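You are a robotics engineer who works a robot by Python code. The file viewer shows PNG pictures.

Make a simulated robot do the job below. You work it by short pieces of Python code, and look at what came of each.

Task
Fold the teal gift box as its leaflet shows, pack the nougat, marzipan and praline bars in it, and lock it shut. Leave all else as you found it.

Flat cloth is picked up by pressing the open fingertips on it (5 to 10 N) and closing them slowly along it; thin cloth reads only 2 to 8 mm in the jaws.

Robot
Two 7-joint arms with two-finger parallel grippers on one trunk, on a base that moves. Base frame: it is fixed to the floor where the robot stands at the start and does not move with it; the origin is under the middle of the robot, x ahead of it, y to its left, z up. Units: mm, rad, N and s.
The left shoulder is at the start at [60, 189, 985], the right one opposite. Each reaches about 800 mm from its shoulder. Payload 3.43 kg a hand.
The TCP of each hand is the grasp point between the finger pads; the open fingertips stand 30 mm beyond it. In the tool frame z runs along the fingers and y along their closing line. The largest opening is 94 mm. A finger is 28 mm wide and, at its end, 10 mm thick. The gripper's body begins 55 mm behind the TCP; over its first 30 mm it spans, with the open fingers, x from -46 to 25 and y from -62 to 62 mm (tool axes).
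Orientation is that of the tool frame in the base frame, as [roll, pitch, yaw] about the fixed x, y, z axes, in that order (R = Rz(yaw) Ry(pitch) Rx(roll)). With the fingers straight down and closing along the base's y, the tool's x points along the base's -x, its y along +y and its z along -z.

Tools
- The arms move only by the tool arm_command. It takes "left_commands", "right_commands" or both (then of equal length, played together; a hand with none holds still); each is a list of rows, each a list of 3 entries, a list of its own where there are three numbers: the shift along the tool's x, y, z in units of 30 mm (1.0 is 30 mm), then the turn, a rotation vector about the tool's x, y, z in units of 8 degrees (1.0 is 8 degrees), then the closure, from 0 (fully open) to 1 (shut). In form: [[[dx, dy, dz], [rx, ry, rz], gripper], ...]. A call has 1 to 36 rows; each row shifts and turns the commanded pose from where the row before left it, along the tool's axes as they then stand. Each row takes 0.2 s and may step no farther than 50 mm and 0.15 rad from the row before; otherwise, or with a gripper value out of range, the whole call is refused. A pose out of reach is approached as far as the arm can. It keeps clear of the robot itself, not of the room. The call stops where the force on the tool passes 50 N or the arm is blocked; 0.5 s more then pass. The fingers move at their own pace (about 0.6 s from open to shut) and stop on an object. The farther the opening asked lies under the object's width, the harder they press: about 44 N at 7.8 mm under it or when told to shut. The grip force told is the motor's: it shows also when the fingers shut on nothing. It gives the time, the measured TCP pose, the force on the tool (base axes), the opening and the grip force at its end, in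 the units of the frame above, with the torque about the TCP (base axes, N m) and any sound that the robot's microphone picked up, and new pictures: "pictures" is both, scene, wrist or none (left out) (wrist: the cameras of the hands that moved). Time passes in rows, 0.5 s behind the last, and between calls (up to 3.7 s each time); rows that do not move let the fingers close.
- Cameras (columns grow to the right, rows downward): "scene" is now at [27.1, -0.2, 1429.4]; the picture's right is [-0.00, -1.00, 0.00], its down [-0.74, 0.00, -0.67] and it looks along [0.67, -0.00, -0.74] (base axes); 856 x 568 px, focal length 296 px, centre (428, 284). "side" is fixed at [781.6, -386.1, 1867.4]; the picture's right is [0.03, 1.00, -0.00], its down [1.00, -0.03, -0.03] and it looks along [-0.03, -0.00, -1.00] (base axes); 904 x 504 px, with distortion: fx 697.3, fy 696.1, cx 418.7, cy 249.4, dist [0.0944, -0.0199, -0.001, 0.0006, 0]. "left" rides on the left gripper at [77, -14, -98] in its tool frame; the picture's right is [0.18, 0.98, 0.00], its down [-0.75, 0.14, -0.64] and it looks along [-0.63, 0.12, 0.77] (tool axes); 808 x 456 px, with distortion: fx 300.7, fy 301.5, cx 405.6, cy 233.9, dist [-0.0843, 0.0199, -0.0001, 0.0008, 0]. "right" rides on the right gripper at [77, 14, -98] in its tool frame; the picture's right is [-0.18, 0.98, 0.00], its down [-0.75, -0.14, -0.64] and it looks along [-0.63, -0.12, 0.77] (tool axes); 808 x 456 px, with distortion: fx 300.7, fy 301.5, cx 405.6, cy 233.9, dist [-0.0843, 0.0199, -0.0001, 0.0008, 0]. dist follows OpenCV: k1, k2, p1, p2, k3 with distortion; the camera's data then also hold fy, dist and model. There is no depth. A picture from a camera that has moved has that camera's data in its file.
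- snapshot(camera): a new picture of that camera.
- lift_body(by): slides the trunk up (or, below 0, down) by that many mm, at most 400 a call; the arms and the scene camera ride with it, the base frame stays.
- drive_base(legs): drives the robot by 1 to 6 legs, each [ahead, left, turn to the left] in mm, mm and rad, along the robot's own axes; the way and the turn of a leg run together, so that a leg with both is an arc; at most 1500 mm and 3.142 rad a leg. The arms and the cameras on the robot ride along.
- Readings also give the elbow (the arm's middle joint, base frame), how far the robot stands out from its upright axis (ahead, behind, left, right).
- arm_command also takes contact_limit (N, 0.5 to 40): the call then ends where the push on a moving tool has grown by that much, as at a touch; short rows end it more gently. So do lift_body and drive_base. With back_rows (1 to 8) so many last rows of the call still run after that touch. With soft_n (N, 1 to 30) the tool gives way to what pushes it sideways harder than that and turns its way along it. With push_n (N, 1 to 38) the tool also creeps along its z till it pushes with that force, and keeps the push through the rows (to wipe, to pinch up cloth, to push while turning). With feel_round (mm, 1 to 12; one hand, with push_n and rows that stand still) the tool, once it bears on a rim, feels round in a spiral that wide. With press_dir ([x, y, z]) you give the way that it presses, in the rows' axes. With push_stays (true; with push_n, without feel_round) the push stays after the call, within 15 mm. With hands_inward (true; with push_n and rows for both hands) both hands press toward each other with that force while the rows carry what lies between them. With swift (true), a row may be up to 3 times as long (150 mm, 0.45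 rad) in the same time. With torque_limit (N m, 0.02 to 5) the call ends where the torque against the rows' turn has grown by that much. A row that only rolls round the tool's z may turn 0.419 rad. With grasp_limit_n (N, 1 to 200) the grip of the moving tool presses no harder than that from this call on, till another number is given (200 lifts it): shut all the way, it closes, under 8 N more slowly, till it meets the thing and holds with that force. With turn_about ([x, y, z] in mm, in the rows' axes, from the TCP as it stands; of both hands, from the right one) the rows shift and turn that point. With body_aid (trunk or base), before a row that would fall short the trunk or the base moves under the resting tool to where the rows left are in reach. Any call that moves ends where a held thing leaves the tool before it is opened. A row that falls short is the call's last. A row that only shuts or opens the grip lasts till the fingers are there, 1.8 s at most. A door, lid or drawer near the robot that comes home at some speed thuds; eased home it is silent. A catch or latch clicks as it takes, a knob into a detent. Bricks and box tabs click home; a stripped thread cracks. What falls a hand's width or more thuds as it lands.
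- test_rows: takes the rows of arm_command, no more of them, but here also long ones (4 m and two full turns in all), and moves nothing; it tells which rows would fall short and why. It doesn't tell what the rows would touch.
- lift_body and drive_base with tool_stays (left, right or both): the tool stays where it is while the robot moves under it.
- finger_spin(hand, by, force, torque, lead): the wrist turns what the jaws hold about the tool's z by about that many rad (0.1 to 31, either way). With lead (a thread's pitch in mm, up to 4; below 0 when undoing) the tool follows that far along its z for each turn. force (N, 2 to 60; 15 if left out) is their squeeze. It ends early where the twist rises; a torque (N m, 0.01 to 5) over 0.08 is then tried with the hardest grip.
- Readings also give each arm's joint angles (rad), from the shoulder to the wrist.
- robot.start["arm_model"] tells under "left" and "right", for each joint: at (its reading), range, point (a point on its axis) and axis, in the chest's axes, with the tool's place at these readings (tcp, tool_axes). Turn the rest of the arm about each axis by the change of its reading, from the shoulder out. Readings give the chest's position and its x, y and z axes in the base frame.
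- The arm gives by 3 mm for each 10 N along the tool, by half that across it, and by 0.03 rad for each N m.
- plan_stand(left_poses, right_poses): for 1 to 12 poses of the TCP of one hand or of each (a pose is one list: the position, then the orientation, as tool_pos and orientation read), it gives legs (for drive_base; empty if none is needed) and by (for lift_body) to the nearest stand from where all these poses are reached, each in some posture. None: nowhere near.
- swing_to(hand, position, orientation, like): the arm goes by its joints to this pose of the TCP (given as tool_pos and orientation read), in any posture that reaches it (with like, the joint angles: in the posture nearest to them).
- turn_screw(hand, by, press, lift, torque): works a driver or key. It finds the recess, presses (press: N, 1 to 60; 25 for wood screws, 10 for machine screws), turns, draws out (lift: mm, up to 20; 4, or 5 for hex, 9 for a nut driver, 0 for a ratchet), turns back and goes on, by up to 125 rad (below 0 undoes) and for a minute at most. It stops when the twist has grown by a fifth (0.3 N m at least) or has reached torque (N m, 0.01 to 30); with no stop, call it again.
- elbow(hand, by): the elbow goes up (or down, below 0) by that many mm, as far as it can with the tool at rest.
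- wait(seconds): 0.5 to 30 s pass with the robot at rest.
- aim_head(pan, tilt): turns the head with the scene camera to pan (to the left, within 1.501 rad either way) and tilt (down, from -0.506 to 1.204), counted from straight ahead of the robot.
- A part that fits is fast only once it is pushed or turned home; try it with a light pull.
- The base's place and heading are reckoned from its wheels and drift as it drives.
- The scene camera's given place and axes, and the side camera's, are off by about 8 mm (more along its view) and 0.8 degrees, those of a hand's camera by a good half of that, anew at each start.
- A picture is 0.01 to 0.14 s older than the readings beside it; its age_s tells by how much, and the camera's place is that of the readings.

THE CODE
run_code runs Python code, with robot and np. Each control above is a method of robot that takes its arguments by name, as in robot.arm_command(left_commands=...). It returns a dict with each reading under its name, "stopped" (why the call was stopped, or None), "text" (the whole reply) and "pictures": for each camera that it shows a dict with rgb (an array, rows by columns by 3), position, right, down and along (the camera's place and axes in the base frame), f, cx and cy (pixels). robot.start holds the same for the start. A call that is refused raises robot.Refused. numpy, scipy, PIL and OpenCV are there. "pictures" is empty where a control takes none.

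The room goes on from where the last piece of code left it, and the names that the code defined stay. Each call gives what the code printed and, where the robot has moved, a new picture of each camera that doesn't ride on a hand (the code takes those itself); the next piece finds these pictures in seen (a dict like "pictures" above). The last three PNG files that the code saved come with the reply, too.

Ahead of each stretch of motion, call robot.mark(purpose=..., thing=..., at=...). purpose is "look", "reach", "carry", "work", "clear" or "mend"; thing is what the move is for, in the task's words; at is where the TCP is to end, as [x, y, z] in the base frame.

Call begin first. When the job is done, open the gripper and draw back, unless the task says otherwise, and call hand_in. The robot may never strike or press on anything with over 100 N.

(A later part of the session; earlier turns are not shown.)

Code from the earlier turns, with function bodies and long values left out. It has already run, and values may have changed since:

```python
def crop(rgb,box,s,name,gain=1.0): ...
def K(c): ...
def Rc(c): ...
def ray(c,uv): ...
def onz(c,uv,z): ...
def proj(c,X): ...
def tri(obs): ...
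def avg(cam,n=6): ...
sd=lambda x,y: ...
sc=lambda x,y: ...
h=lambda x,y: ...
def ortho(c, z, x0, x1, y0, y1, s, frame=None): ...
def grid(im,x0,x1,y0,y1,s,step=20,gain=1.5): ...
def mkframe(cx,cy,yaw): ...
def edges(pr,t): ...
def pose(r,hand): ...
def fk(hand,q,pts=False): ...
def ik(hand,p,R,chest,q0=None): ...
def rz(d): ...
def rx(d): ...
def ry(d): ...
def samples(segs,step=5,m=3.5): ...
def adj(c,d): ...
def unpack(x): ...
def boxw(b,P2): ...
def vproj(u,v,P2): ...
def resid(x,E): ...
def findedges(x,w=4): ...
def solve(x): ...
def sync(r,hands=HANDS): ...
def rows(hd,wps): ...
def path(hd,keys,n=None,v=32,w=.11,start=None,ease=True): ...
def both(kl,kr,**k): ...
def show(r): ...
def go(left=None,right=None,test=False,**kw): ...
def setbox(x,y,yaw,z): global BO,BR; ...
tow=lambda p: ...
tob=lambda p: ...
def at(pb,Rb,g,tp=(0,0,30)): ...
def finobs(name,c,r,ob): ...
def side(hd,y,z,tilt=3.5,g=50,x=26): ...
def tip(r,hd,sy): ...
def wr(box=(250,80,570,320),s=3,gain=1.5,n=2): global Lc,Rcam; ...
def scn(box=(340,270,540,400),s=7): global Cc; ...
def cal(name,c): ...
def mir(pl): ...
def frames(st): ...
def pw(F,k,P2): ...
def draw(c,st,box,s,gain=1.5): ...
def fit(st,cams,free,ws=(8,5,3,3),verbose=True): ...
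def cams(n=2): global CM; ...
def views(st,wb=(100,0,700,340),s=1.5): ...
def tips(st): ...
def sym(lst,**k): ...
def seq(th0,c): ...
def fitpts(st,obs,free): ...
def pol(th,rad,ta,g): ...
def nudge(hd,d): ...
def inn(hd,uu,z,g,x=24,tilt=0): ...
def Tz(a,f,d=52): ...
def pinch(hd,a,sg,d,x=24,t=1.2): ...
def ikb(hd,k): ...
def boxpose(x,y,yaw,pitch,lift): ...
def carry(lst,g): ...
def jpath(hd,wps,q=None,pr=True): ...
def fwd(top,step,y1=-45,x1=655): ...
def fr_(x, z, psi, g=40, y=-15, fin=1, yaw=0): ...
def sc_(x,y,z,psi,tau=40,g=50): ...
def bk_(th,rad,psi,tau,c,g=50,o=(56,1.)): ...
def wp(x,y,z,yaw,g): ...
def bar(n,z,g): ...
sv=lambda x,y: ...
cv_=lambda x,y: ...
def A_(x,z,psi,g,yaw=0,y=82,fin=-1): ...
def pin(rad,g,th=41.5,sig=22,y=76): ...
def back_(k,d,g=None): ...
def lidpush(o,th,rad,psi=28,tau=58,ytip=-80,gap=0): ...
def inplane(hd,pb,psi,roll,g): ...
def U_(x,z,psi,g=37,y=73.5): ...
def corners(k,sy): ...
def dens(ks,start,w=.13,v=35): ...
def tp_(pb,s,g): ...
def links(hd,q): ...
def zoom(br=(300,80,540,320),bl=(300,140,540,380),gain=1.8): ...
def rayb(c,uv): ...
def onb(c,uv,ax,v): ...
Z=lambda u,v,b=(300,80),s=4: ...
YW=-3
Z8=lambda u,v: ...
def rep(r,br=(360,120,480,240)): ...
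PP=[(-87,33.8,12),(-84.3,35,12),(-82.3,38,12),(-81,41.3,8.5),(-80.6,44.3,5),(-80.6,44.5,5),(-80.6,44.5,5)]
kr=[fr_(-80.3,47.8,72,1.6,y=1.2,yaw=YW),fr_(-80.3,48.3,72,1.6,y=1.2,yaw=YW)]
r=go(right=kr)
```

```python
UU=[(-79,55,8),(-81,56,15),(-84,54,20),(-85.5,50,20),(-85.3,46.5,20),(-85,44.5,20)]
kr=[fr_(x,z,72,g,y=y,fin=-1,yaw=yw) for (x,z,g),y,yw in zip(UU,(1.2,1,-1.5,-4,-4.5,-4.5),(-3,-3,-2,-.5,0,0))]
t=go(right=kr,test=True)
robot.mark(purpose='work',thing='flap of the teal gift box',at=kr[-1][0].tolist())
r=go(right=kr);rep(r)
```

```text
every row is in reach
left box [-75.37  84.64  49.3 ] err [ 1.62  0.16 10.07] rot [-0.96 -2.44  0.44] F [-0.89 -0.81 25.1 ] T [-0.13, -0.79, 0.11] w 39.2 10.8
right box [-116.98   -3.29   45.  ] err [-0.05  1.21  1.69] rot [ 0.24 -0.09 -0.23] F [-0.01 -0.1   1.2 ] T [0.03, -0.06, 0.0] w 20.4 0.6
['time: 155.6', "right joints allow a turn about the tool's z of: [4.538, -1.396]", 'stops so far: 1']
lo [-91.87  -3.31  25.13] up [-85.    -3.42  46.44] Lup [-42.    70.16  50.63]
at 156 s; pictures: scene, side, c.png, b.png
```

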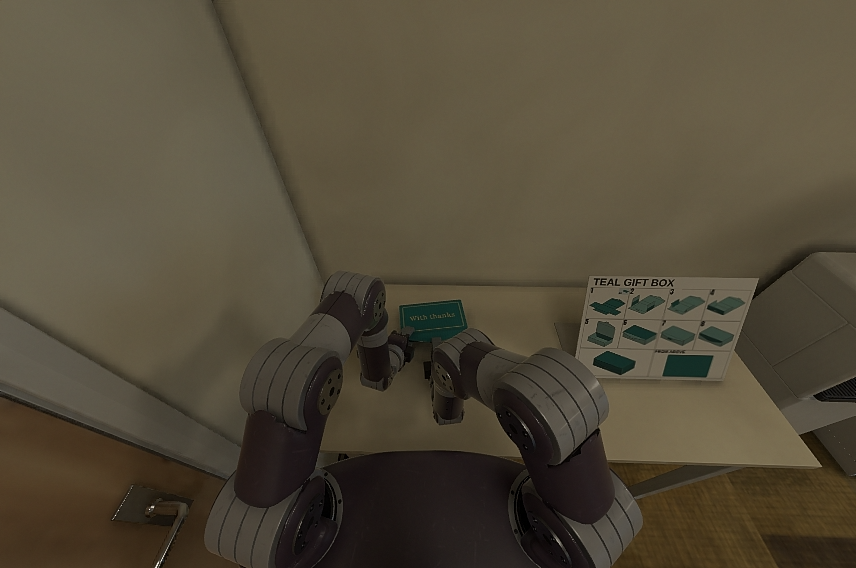

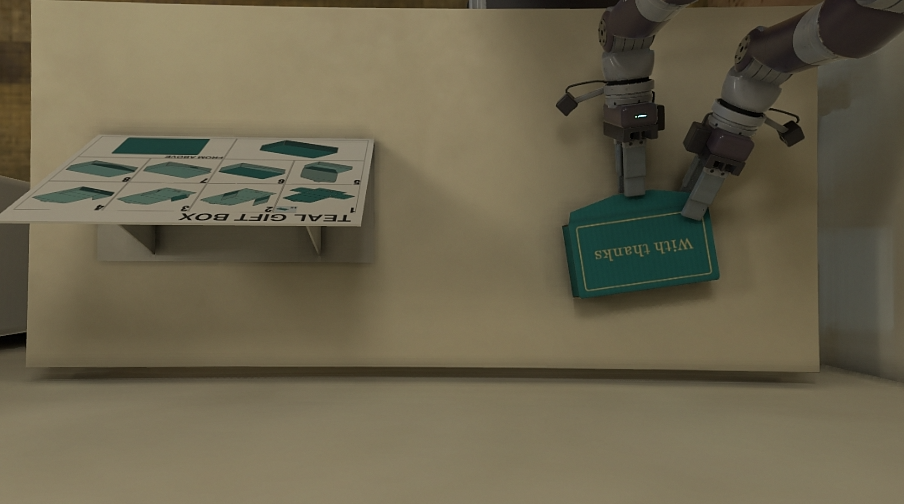

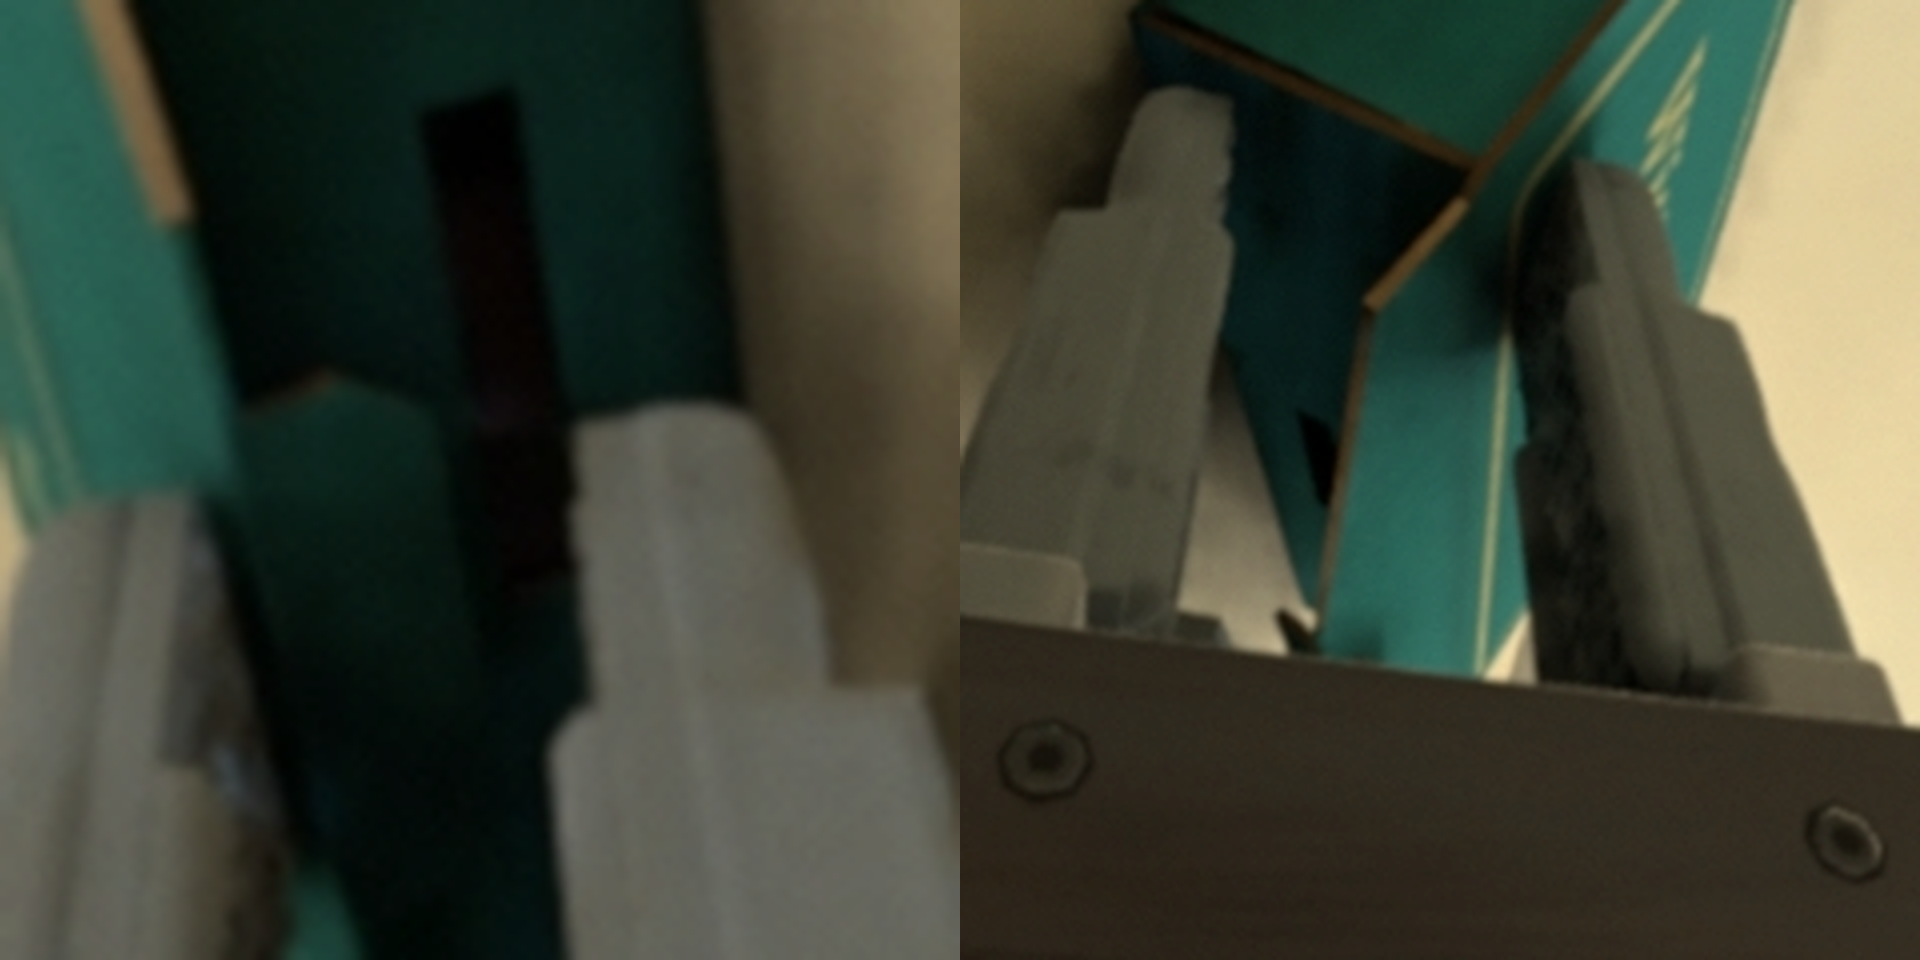

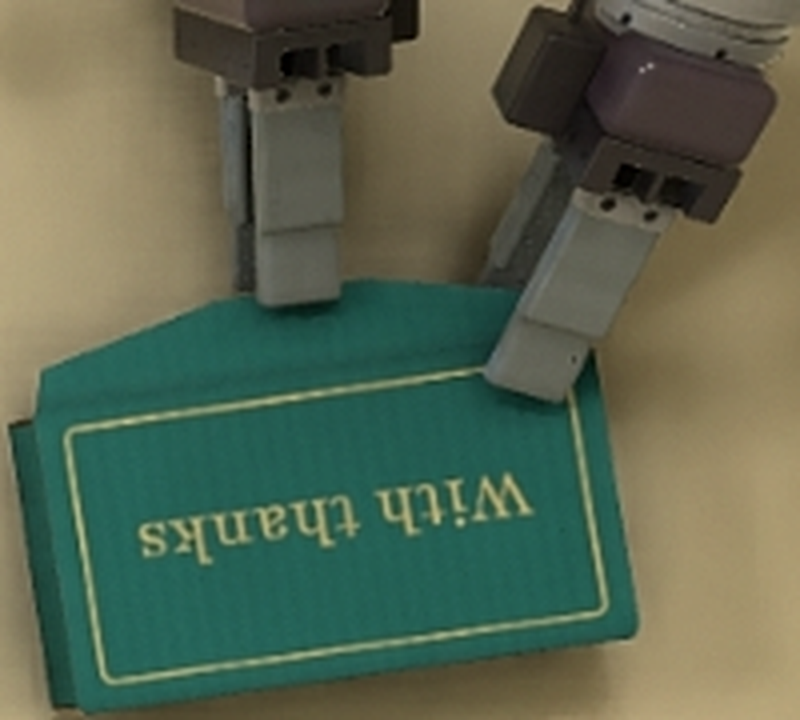

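```python
c=CM['right'];Z8=lambda u,v:Z(u,v,(360,120),8)
for n,uv,y in [('crease',(243,418),-18.2),('corner',(334,378),-18.2),('tip',(435,415),-14),('flap c top',(163,225),-29),('flap c bot',(192,218),-29),('slot tr',(422,113),-19.5),('slot br',(517,88),-19.5),('slot tl',(500,600),19.5)]:
    print(n,[onb(c,Z8(*uv),1,y+dy).round(1) for dy in(-4,-5,-6,-7)])
c=CM['left']
print([onb(c,Z(1279-960,612,b=(300,140)),1,y).round(1) for y in (14,17,20)])
crop(CM['left']['rgb'],(350,265,420,315),14,'a.png',2.2)
```

```text
crease [array([-83.7, -22.2,  40.8]), array([-85.6, -23.2,  41.1]), array([-87.6, -24.2,  41.4]), array([-89.5, -25.2,  41.7])]
corner [array([-82.4, -22.2,  35. ]), array([-84.3, -23.2,  35.4]), array([-86.3, -24.2,  35.7]), array([-88.3, -25.2,  36.1])]
tip [array([-82.3, -18. ,  29.6]), array([-84.2, -19. ,  30. ]), array([-86. , -20. ,  30.5]), array([-87.9, -21. ,  30.9])]
flap c top [array([-80.3, -33. ,  42.1]), array([-82.7, -34. ,  42.4]), array([-85.1, -35. ,  42.7]), array([-87.6, -36. ,  43.1])]
flap c bot [array([-80.5, -33. ,  40.5]), array([-83. , -34. ,  40.8]), array([-85.4, -35. ,  41.2]), array([-87.8, -36. ,  41.5])]
slot tr [array([-51.8, -23.5,  19.4]), array([-54.3, -24.5,  20. ]), array([-56.8, -25.5,  20.7]), array([-59.3, -26.5,  21.3])]
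slot br [array([-52.3, -23.5,  12.7]), array([-54.8, -24.5,  13.4]), array([-57.3, -25.5,  14.2]), array([-59.8, -26.5,  14.9])]
slot tl [array([-51.8,  15.5,  19.9]), array([-53.3,  14.5,  20.3]), array([-54.8,  13.5,  20.7]), array([-56.3,  12.5,  21.1])]
[array([-82.4,  14. ,  31.3]), array([-83.1,  17. ,  32.3]), array([-83.8,  20. ,  33.2])]
at 156 s; pictures: a.png
```

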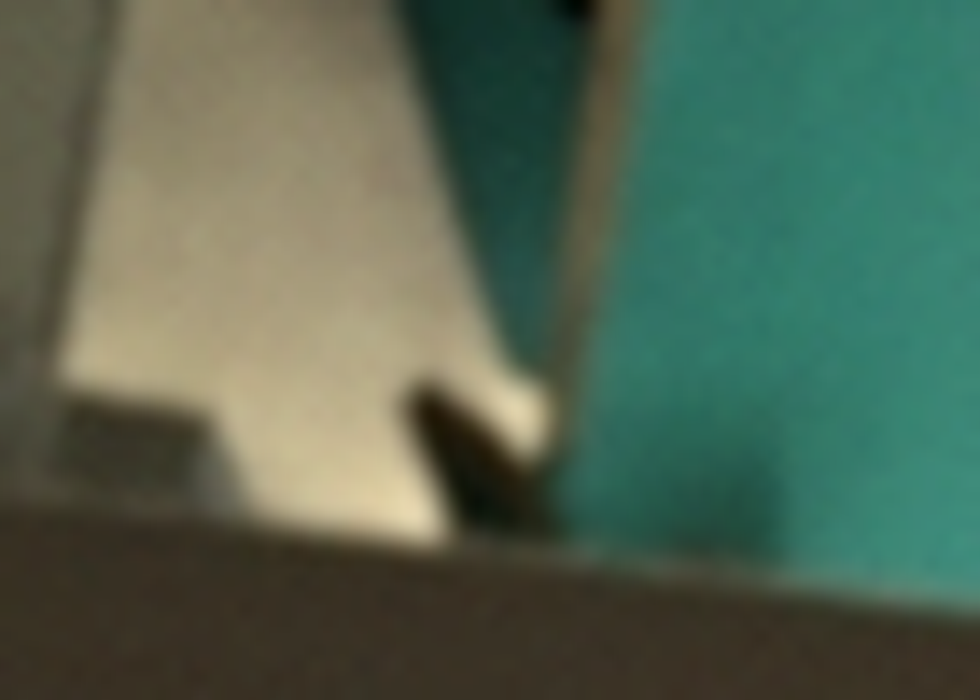

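```python
FH=np.array([-57.5,48.5])
def fl_(f,psi,g,rad=27.5,off=1.0,y=-5):
    a=np.radians(f);u=FH+rad*np.array([-np.cos(a),-np.sin(a)])+off*np.array([-np.sin(a),np.cos(a)])
    return fr_(u[0],u[1],psi,g,y=y,fin=-1)
kr=[fl_(17,71,20),fl_(26,69.5,16.5),fl_(36,67.5,13.3),fl_(46,65.5,10),fl_(56,63.5,6.8),fl_(63,62,6.8),fl_(67,62,6.8),fl_(67,62,6.8)]
for k in kr: print(corners(k,1)[:,2].min().round(1),tob(k[0]+k[1]@[0,47,-55])[2].round(1),end=' | ')
t=go(right=kr,test=True)
robot.mark(purpose='work',thing='flap of the teal gift box',at=kr[-1][0].tolist())
r=go(right=kr);rep(r,(350,110,470,230))
crop(CM['left']['rgb'],(345,225,435,315),11,'a.png',3)
```

```text
11.2 14.2 | 10.6 14.4 | 9.8 15.2 | 9.4 16.4 | 9.4 18.2 | 7.9 19.0 | 7.0 18.1 | 7.0 18.1 | every row is in reach
left box [-75.27  84.63  49.3 ] err [ 1.72  0.15 10.07] rot [-0.96 -2.44  0.44] F [-1.14  0.62 24.6 ] T [-0.17, -0.79, 0.07] w 39.2 11.2
right box [-97.49  -3.43  34.4 ] err [0.23 1.57 0.62] rot [ 0.42 -0.16 -0.11] F [-2.59  1.18  1.4 ] T [0.01, -0.02, 0.06] w 7.1 0.0
['time: 157.4', "right joints allow a turn about the tool's z of: [4.712, -1.396]", 'stops so far: 1']
lo [-73.08  -3.35  16.38] up [-68.83  -3.41  24.43] Lup [-41.9   70.15  50.63]
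at 157 s; pictures: scene, side, c.png, b.png, a.png
```

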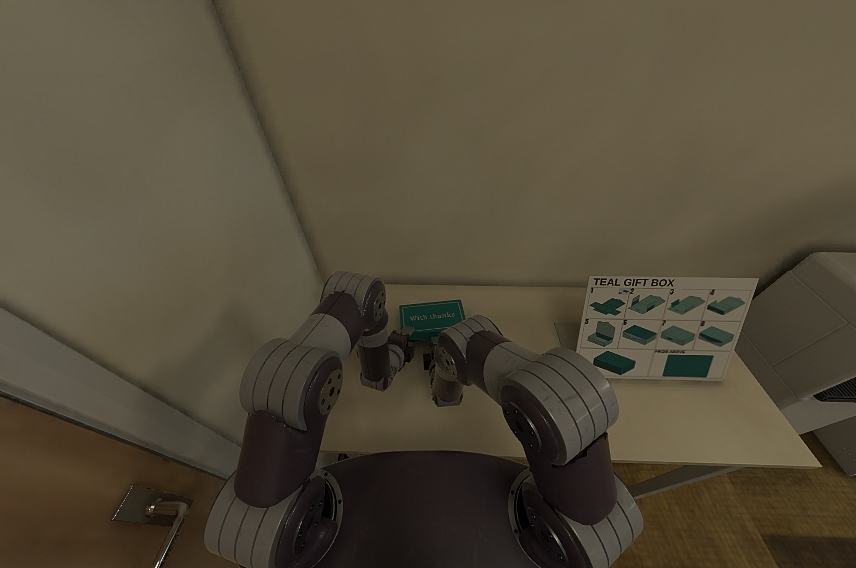

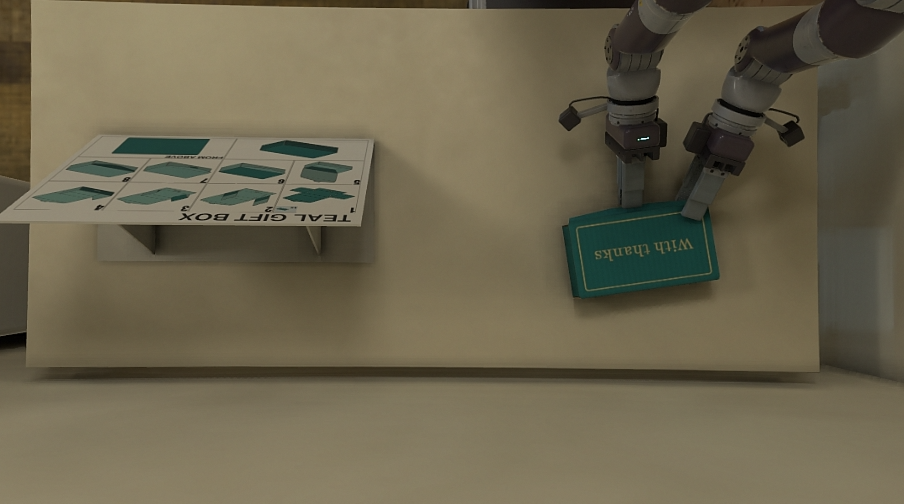

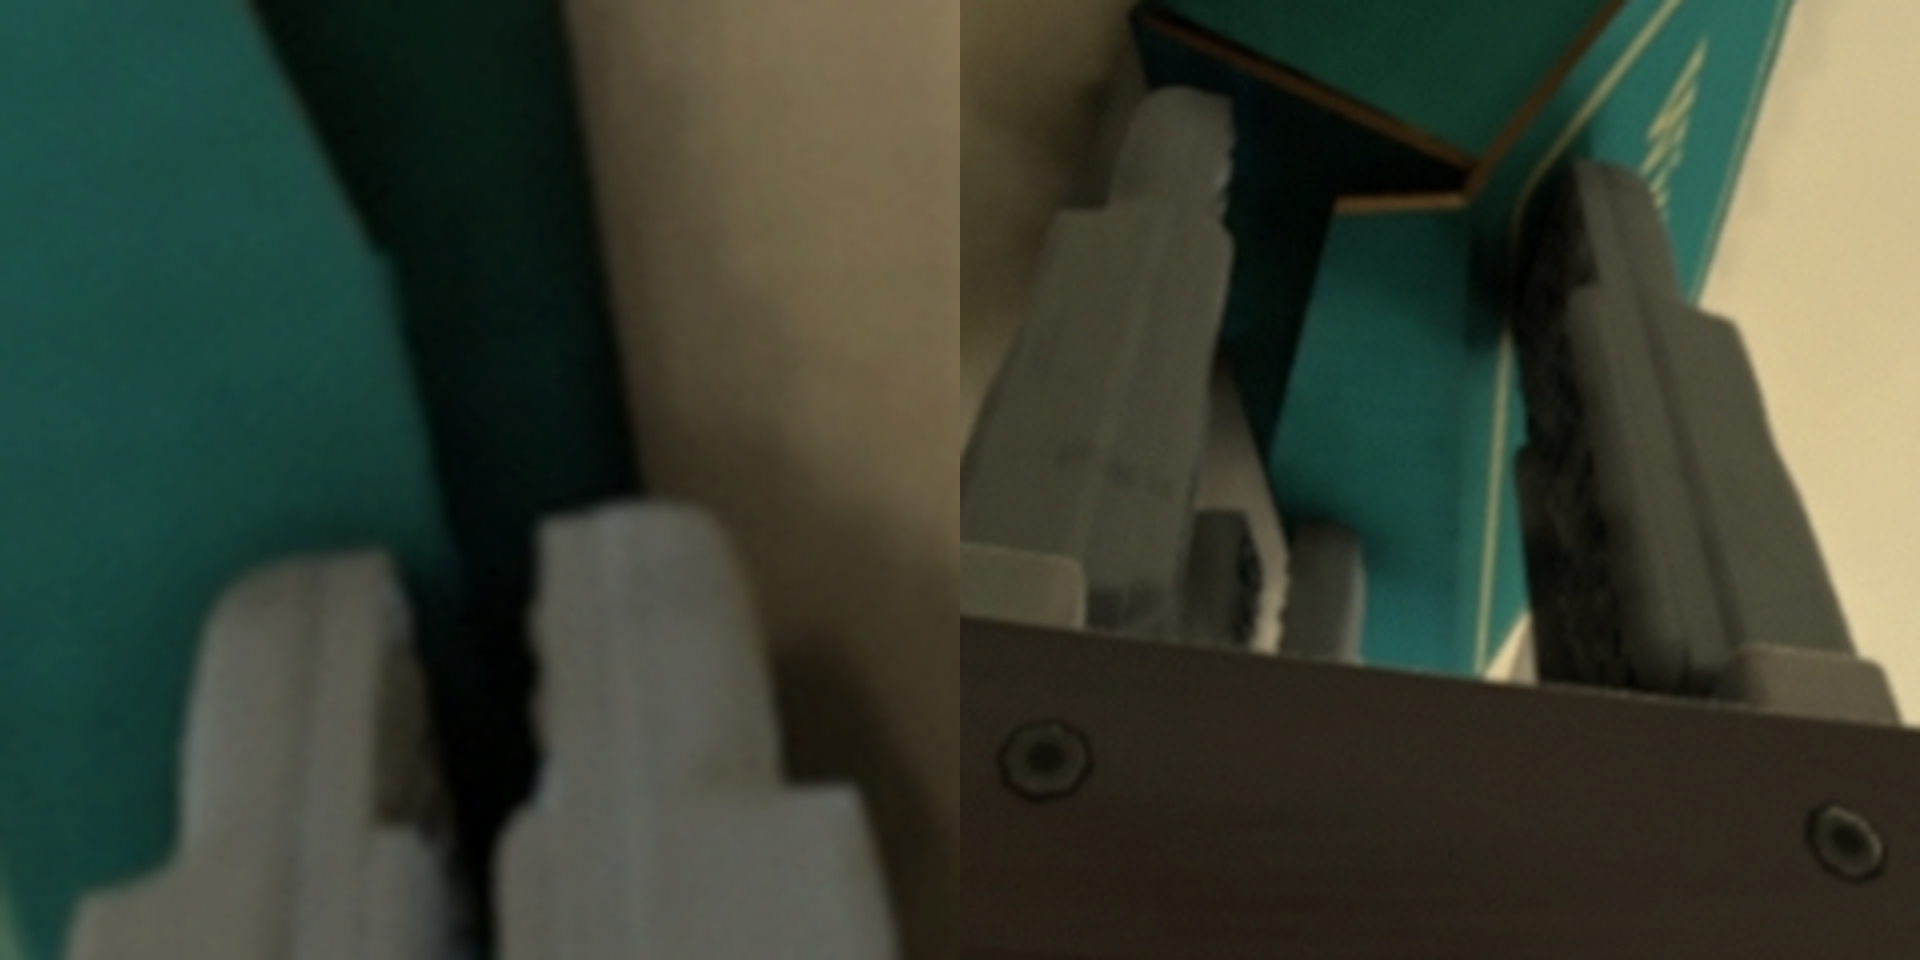

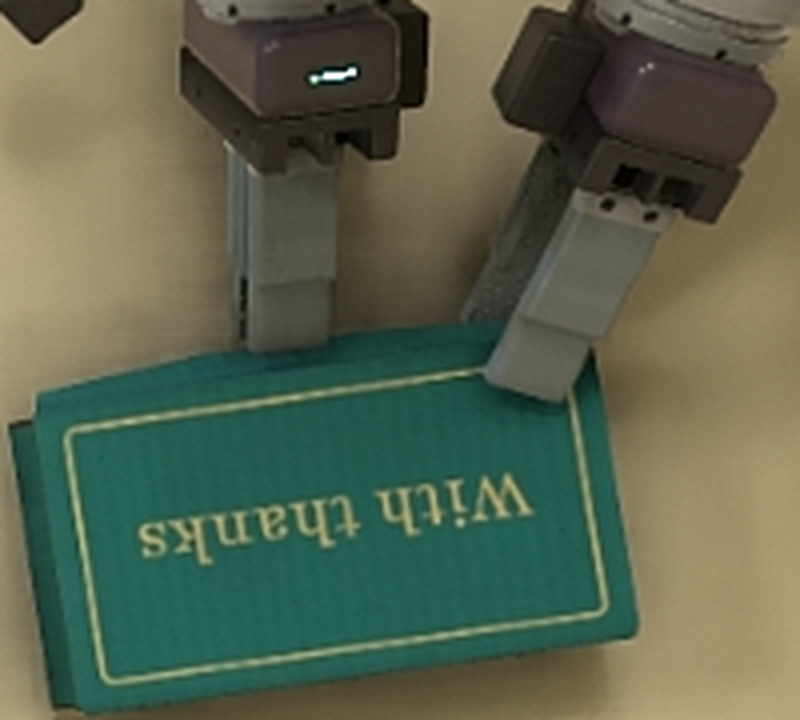

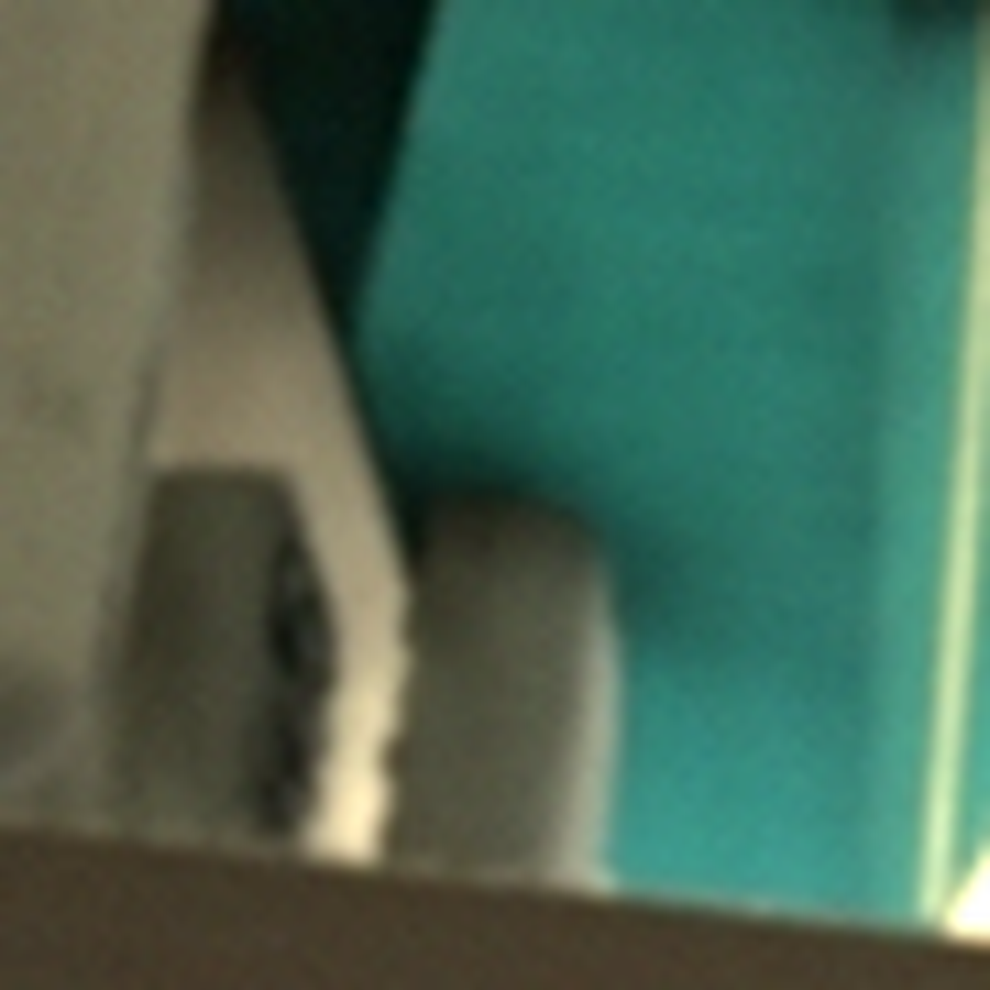

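```python
def fang(uv1,uv0=(1465,200)):
    c=CM['left'];a=onb(c,Z(uv0[0]-960,uv0[1],b=(300,140)),1,102.5);b=onb(c,Z(uv1[0]-960,uv1[1],b=(300,140)),1,97.5);d=b-a
    return np.degrees(np.arctan2(-d[2],-d[0])).round(1),np.hypot(d[0],d[2]).round(1),a
print(fang((1338,206)),fang((1370,305)))
kr=[fr_(-67.3,23.3,62,6.8,y=-5,fin=-1),fr_(-65.5,22.9,62,6.8,y=-5,fin=-1),fr_(-64,22.7,62,6.8,y=-5,fin=-1)];kr+=kr[-1:]*2
robot.mark(purpose='work',thing='flap and tab of the teal gift box',at=kr[-1][0].tolist())
r=go(right=kr,contact_limit=5);rep(r,(350,110,470,230))
```

```text
(np.float64(71.4), np.float64(13.6), array([-57.85, 102.5 ,  48.6 ])) (np.float64(12.8), np.float64(13.2), array([-57.85, 102.5 ,  48.6 ]))
left box [-75.17  84.62  49.3 ] err [ 1.82  0.13 10.07] rot [-0.96 -2.44  0.44] F [-1.48  1.26 24.7 ] T [-0.22, -0.79, 0.09] w 39.2 10.7
right box [-94.41  -3.75  32.9 ] err [-1.86  1.25  0.  ] rot [ 0.36 -0.11  0.06] F [-2.91  2.01 -0.6 ] T [0.0, 0.05, 0.03] w 6.8 0.0
['time: 158.6', "right joints allow a turn about the tool's z of: [4.712, -1.396]", 'stops so far: 1']
lo [-69.94  -3.62  14.99] up [-65.83  -3.66  22.77] Lup [-41.8   70.14  50.63]
at 159 s; pictures: scene, side, c.png, b.png
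```

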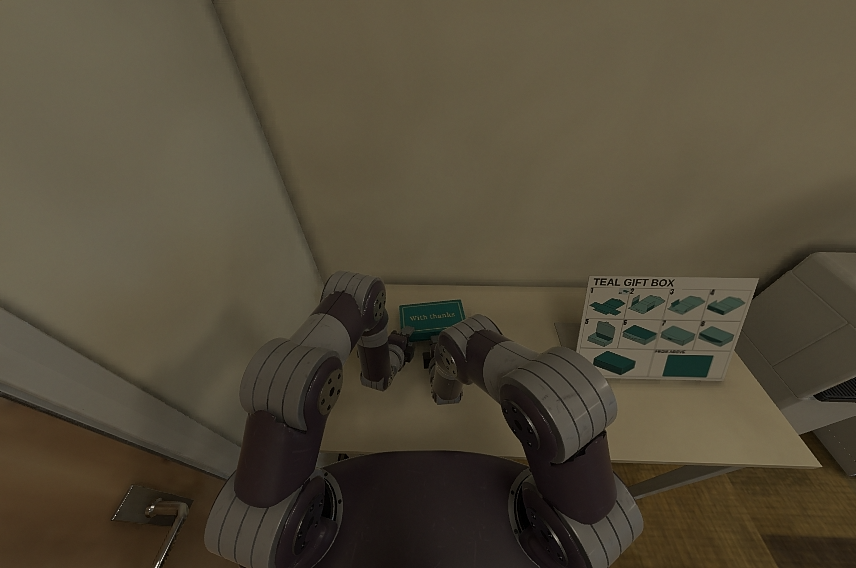

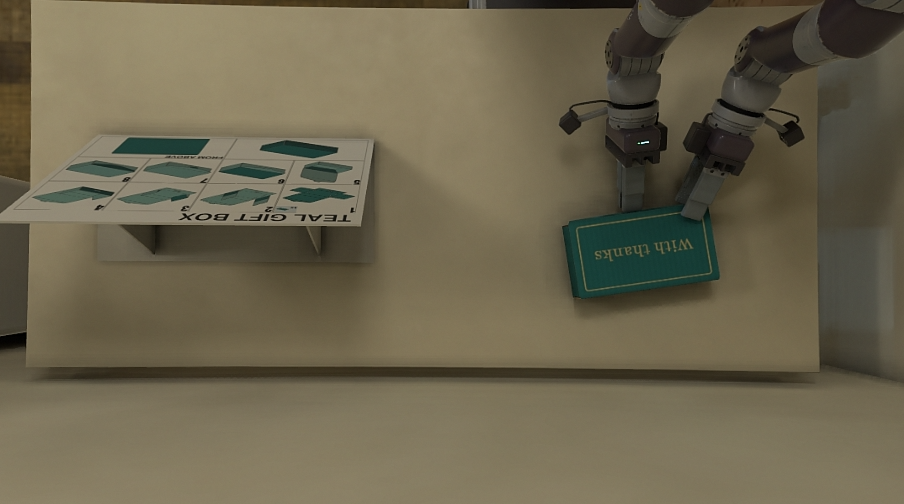

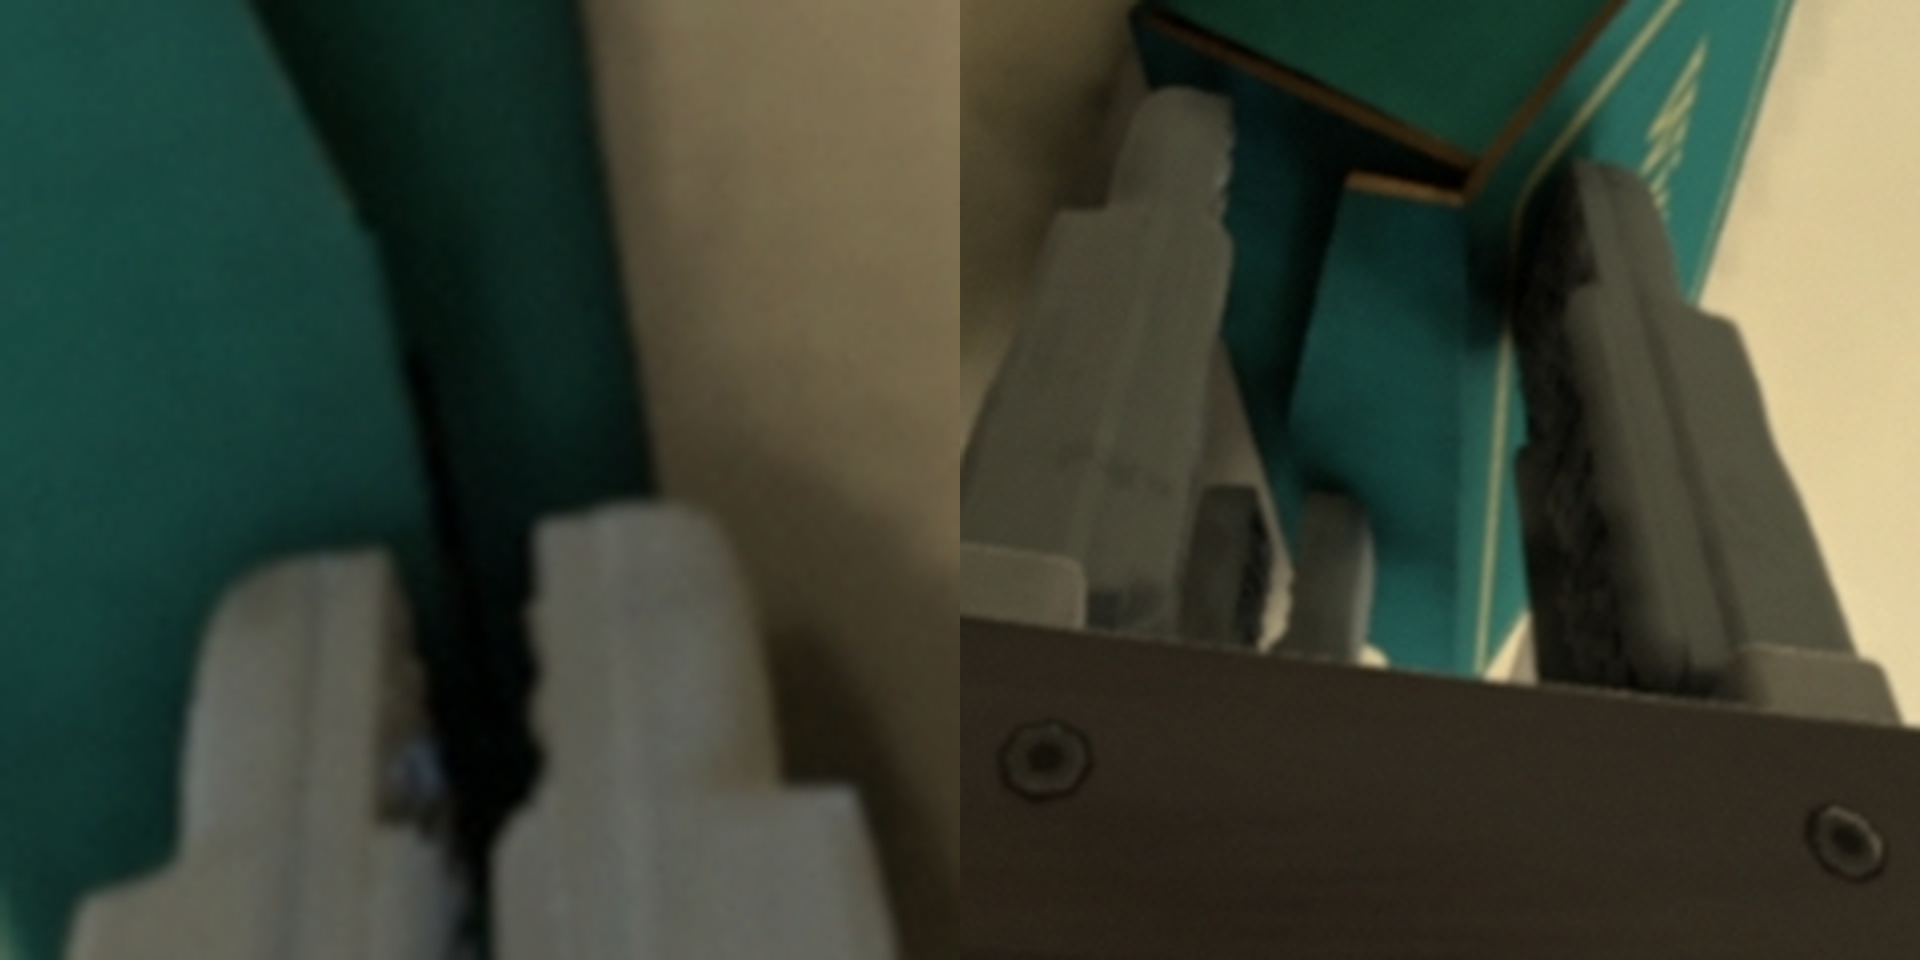

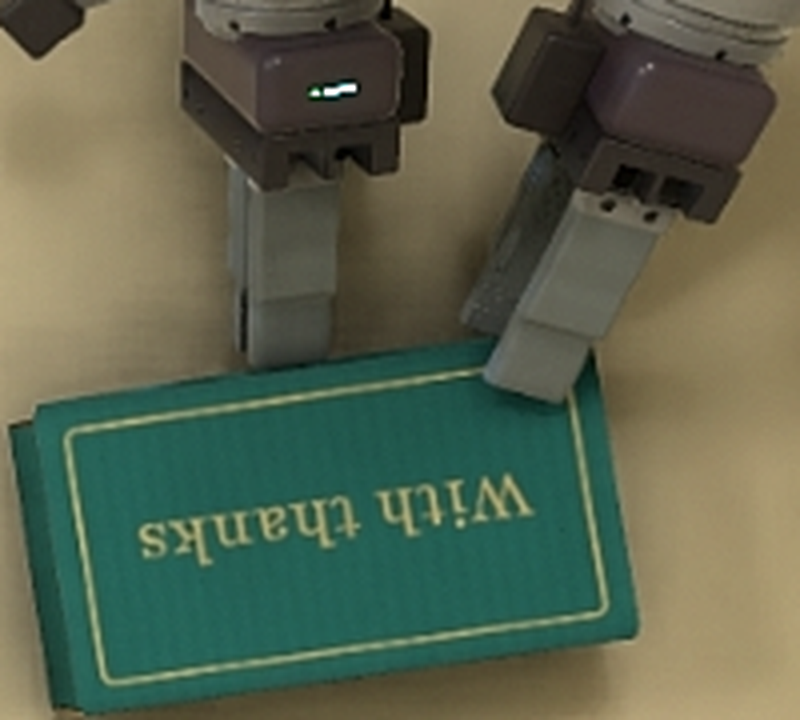

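```python
print(fang((1348,180)))
kr=[fr_(x,22.7,62,6.8,y=-4.5,fin=-1) for x in (-62,-60,-58.5,-57.5,-57.5,-57.5)]
robot.mark(purpose='work',thing='flap and tab of the teal gift box',at=kr[-1][0].tolist())
r=go(right=kr,contact_limit=7);rep(r,(350,110,470,230))
```

```text
(np.float64(86.5), np.float64(14.1), array([-57.73, 102.5 ,  48.6 ]))
left box [-75.14  84.92  49.  ] err [1.85 0.43 9.77] rot [-0.85 -2.48  0.61] F [ 0.51  0.05 23.8 ] T [-0.21, -0.75, 0.23] w 39.2 10.6
right box [-89.45  -4.37  33.  ] err [-3.39  0.13  0.1 ] rot [ 0.36 -0.11 -0.05] F [-7.21 -0.65  0.  ] T [0.01, -0.03, -0.01] w 6.8 0.2
['time: 160.0', "right joints allow a turn about the tool's z of: [4.712, -1.396]", 'heard: click', 'stops so far: 1']
lo [-64.98  -4.29  15.09] up [-60.87  -4.34  22.87] Lup [-41.73  70.54  50.33]
at 160 s; pictures: scene, side, c.png, b.png
```

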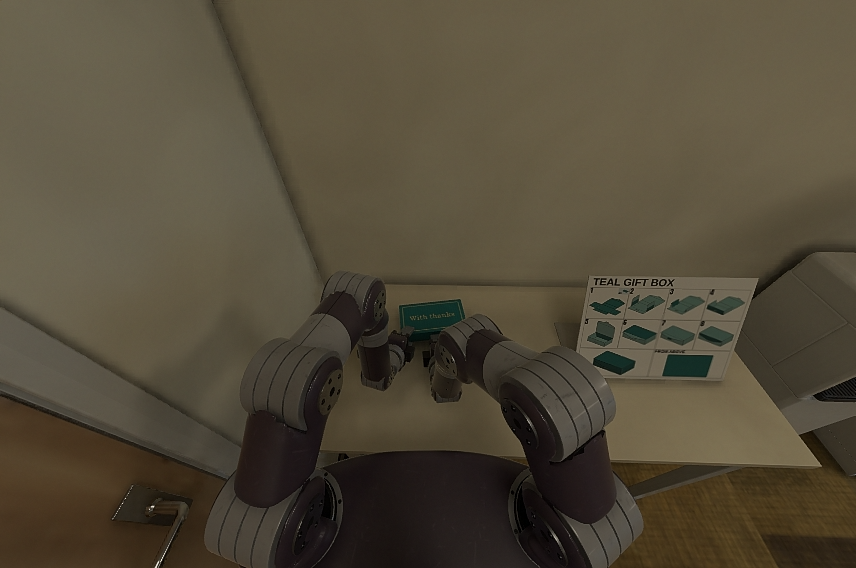

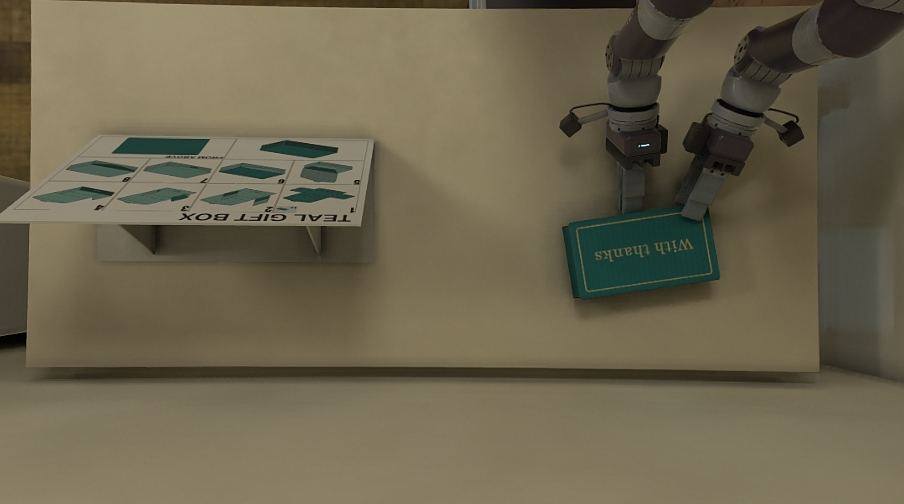

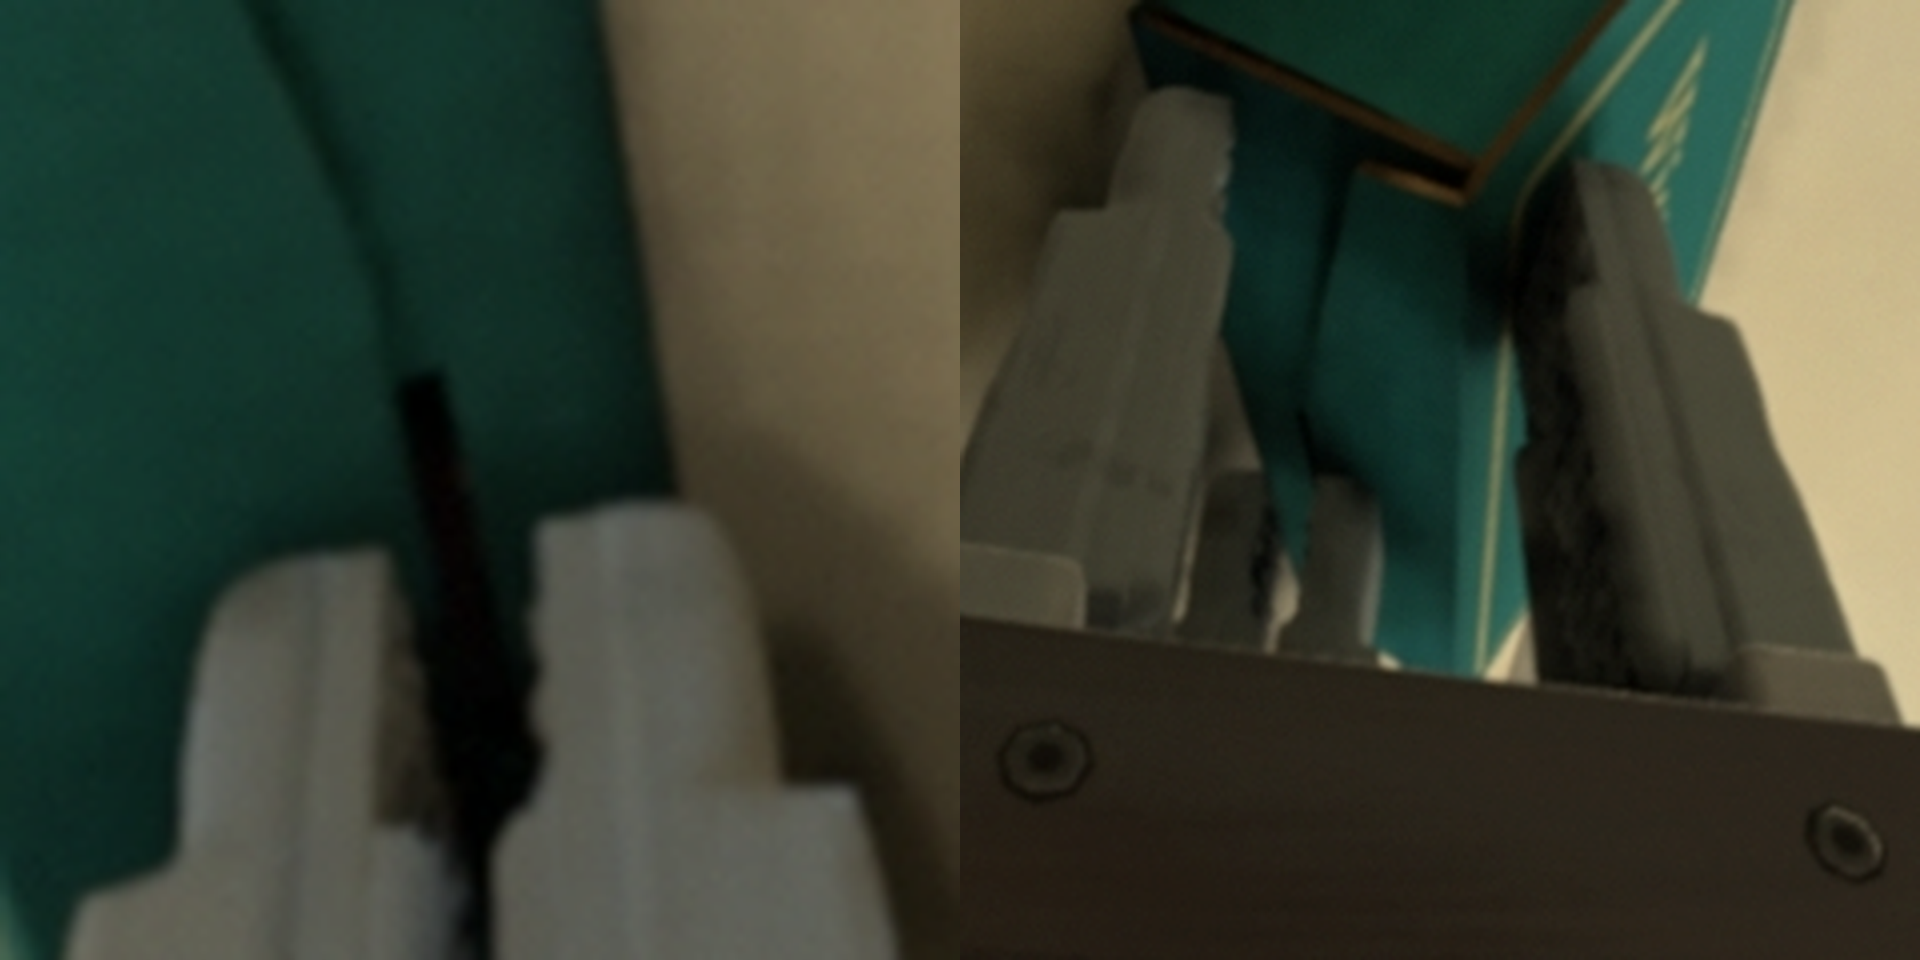

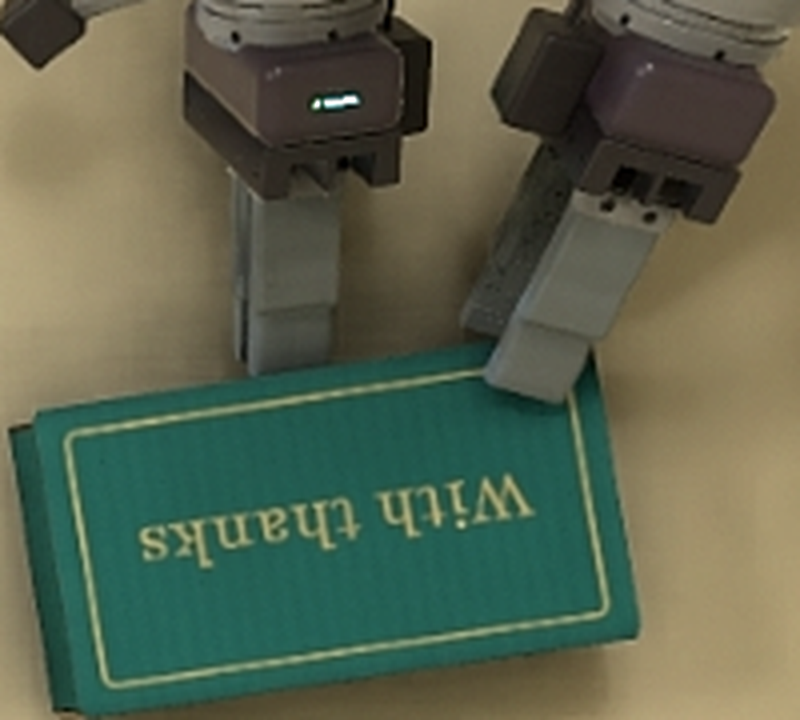

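```python
def cr(x,y,z,psi,g,yaw=0): return at((x,y,z),rz(yaw)@ry(-psi)@rz(90),g)
kr=path('right',[cr(-85,-6,28,62,10),cr(-125,-35,75,57,55,3),cr(-160,-95,140,50,94,8)],v=26)
t=go(right=kr,test=True);print(len(kr),min(corners(k,1)[:,2].min() for k in kr))
if 'every row is in reach' in t['text']:
    robot.mark(purpose='clear',thing='flap of the teal gift box',at=kr[-1][0].tolist())
    r=go(right=kr,grasp_limit_n=200);rep(r,(280,100,520,340))
```

```text
every row is in reach
9 9.922259983067418
left box [-75.01  85.11  49.  ] err [1.97 0.62 9.77] rot [-0.94 -2.57  0.44] F [-0.05  0.51 25.1 ] T [-0.18, -0.75, 0.09] w 39.2 10.6
right box [-181.66  -97.24  159.4 ] err [1.1  0.95 0.12] rot [ 0.14 -0.08 -0.15] F [ 0.77 -0.28 -0.7 ] T [0.0, 0.01, -0.01] w 93.7 0.1
['time: 162.2', "right joints allow a turn about the tool's z of: [4.538, -1.396]", 'stops so far: 1']
lo [-189.27  -98.18  103.45] up [-128.45  -89.94  176.88] Lup [-41.66  70.63  50.4 ]
at 162 s; pictures: scene, side, c.png, b.png
```

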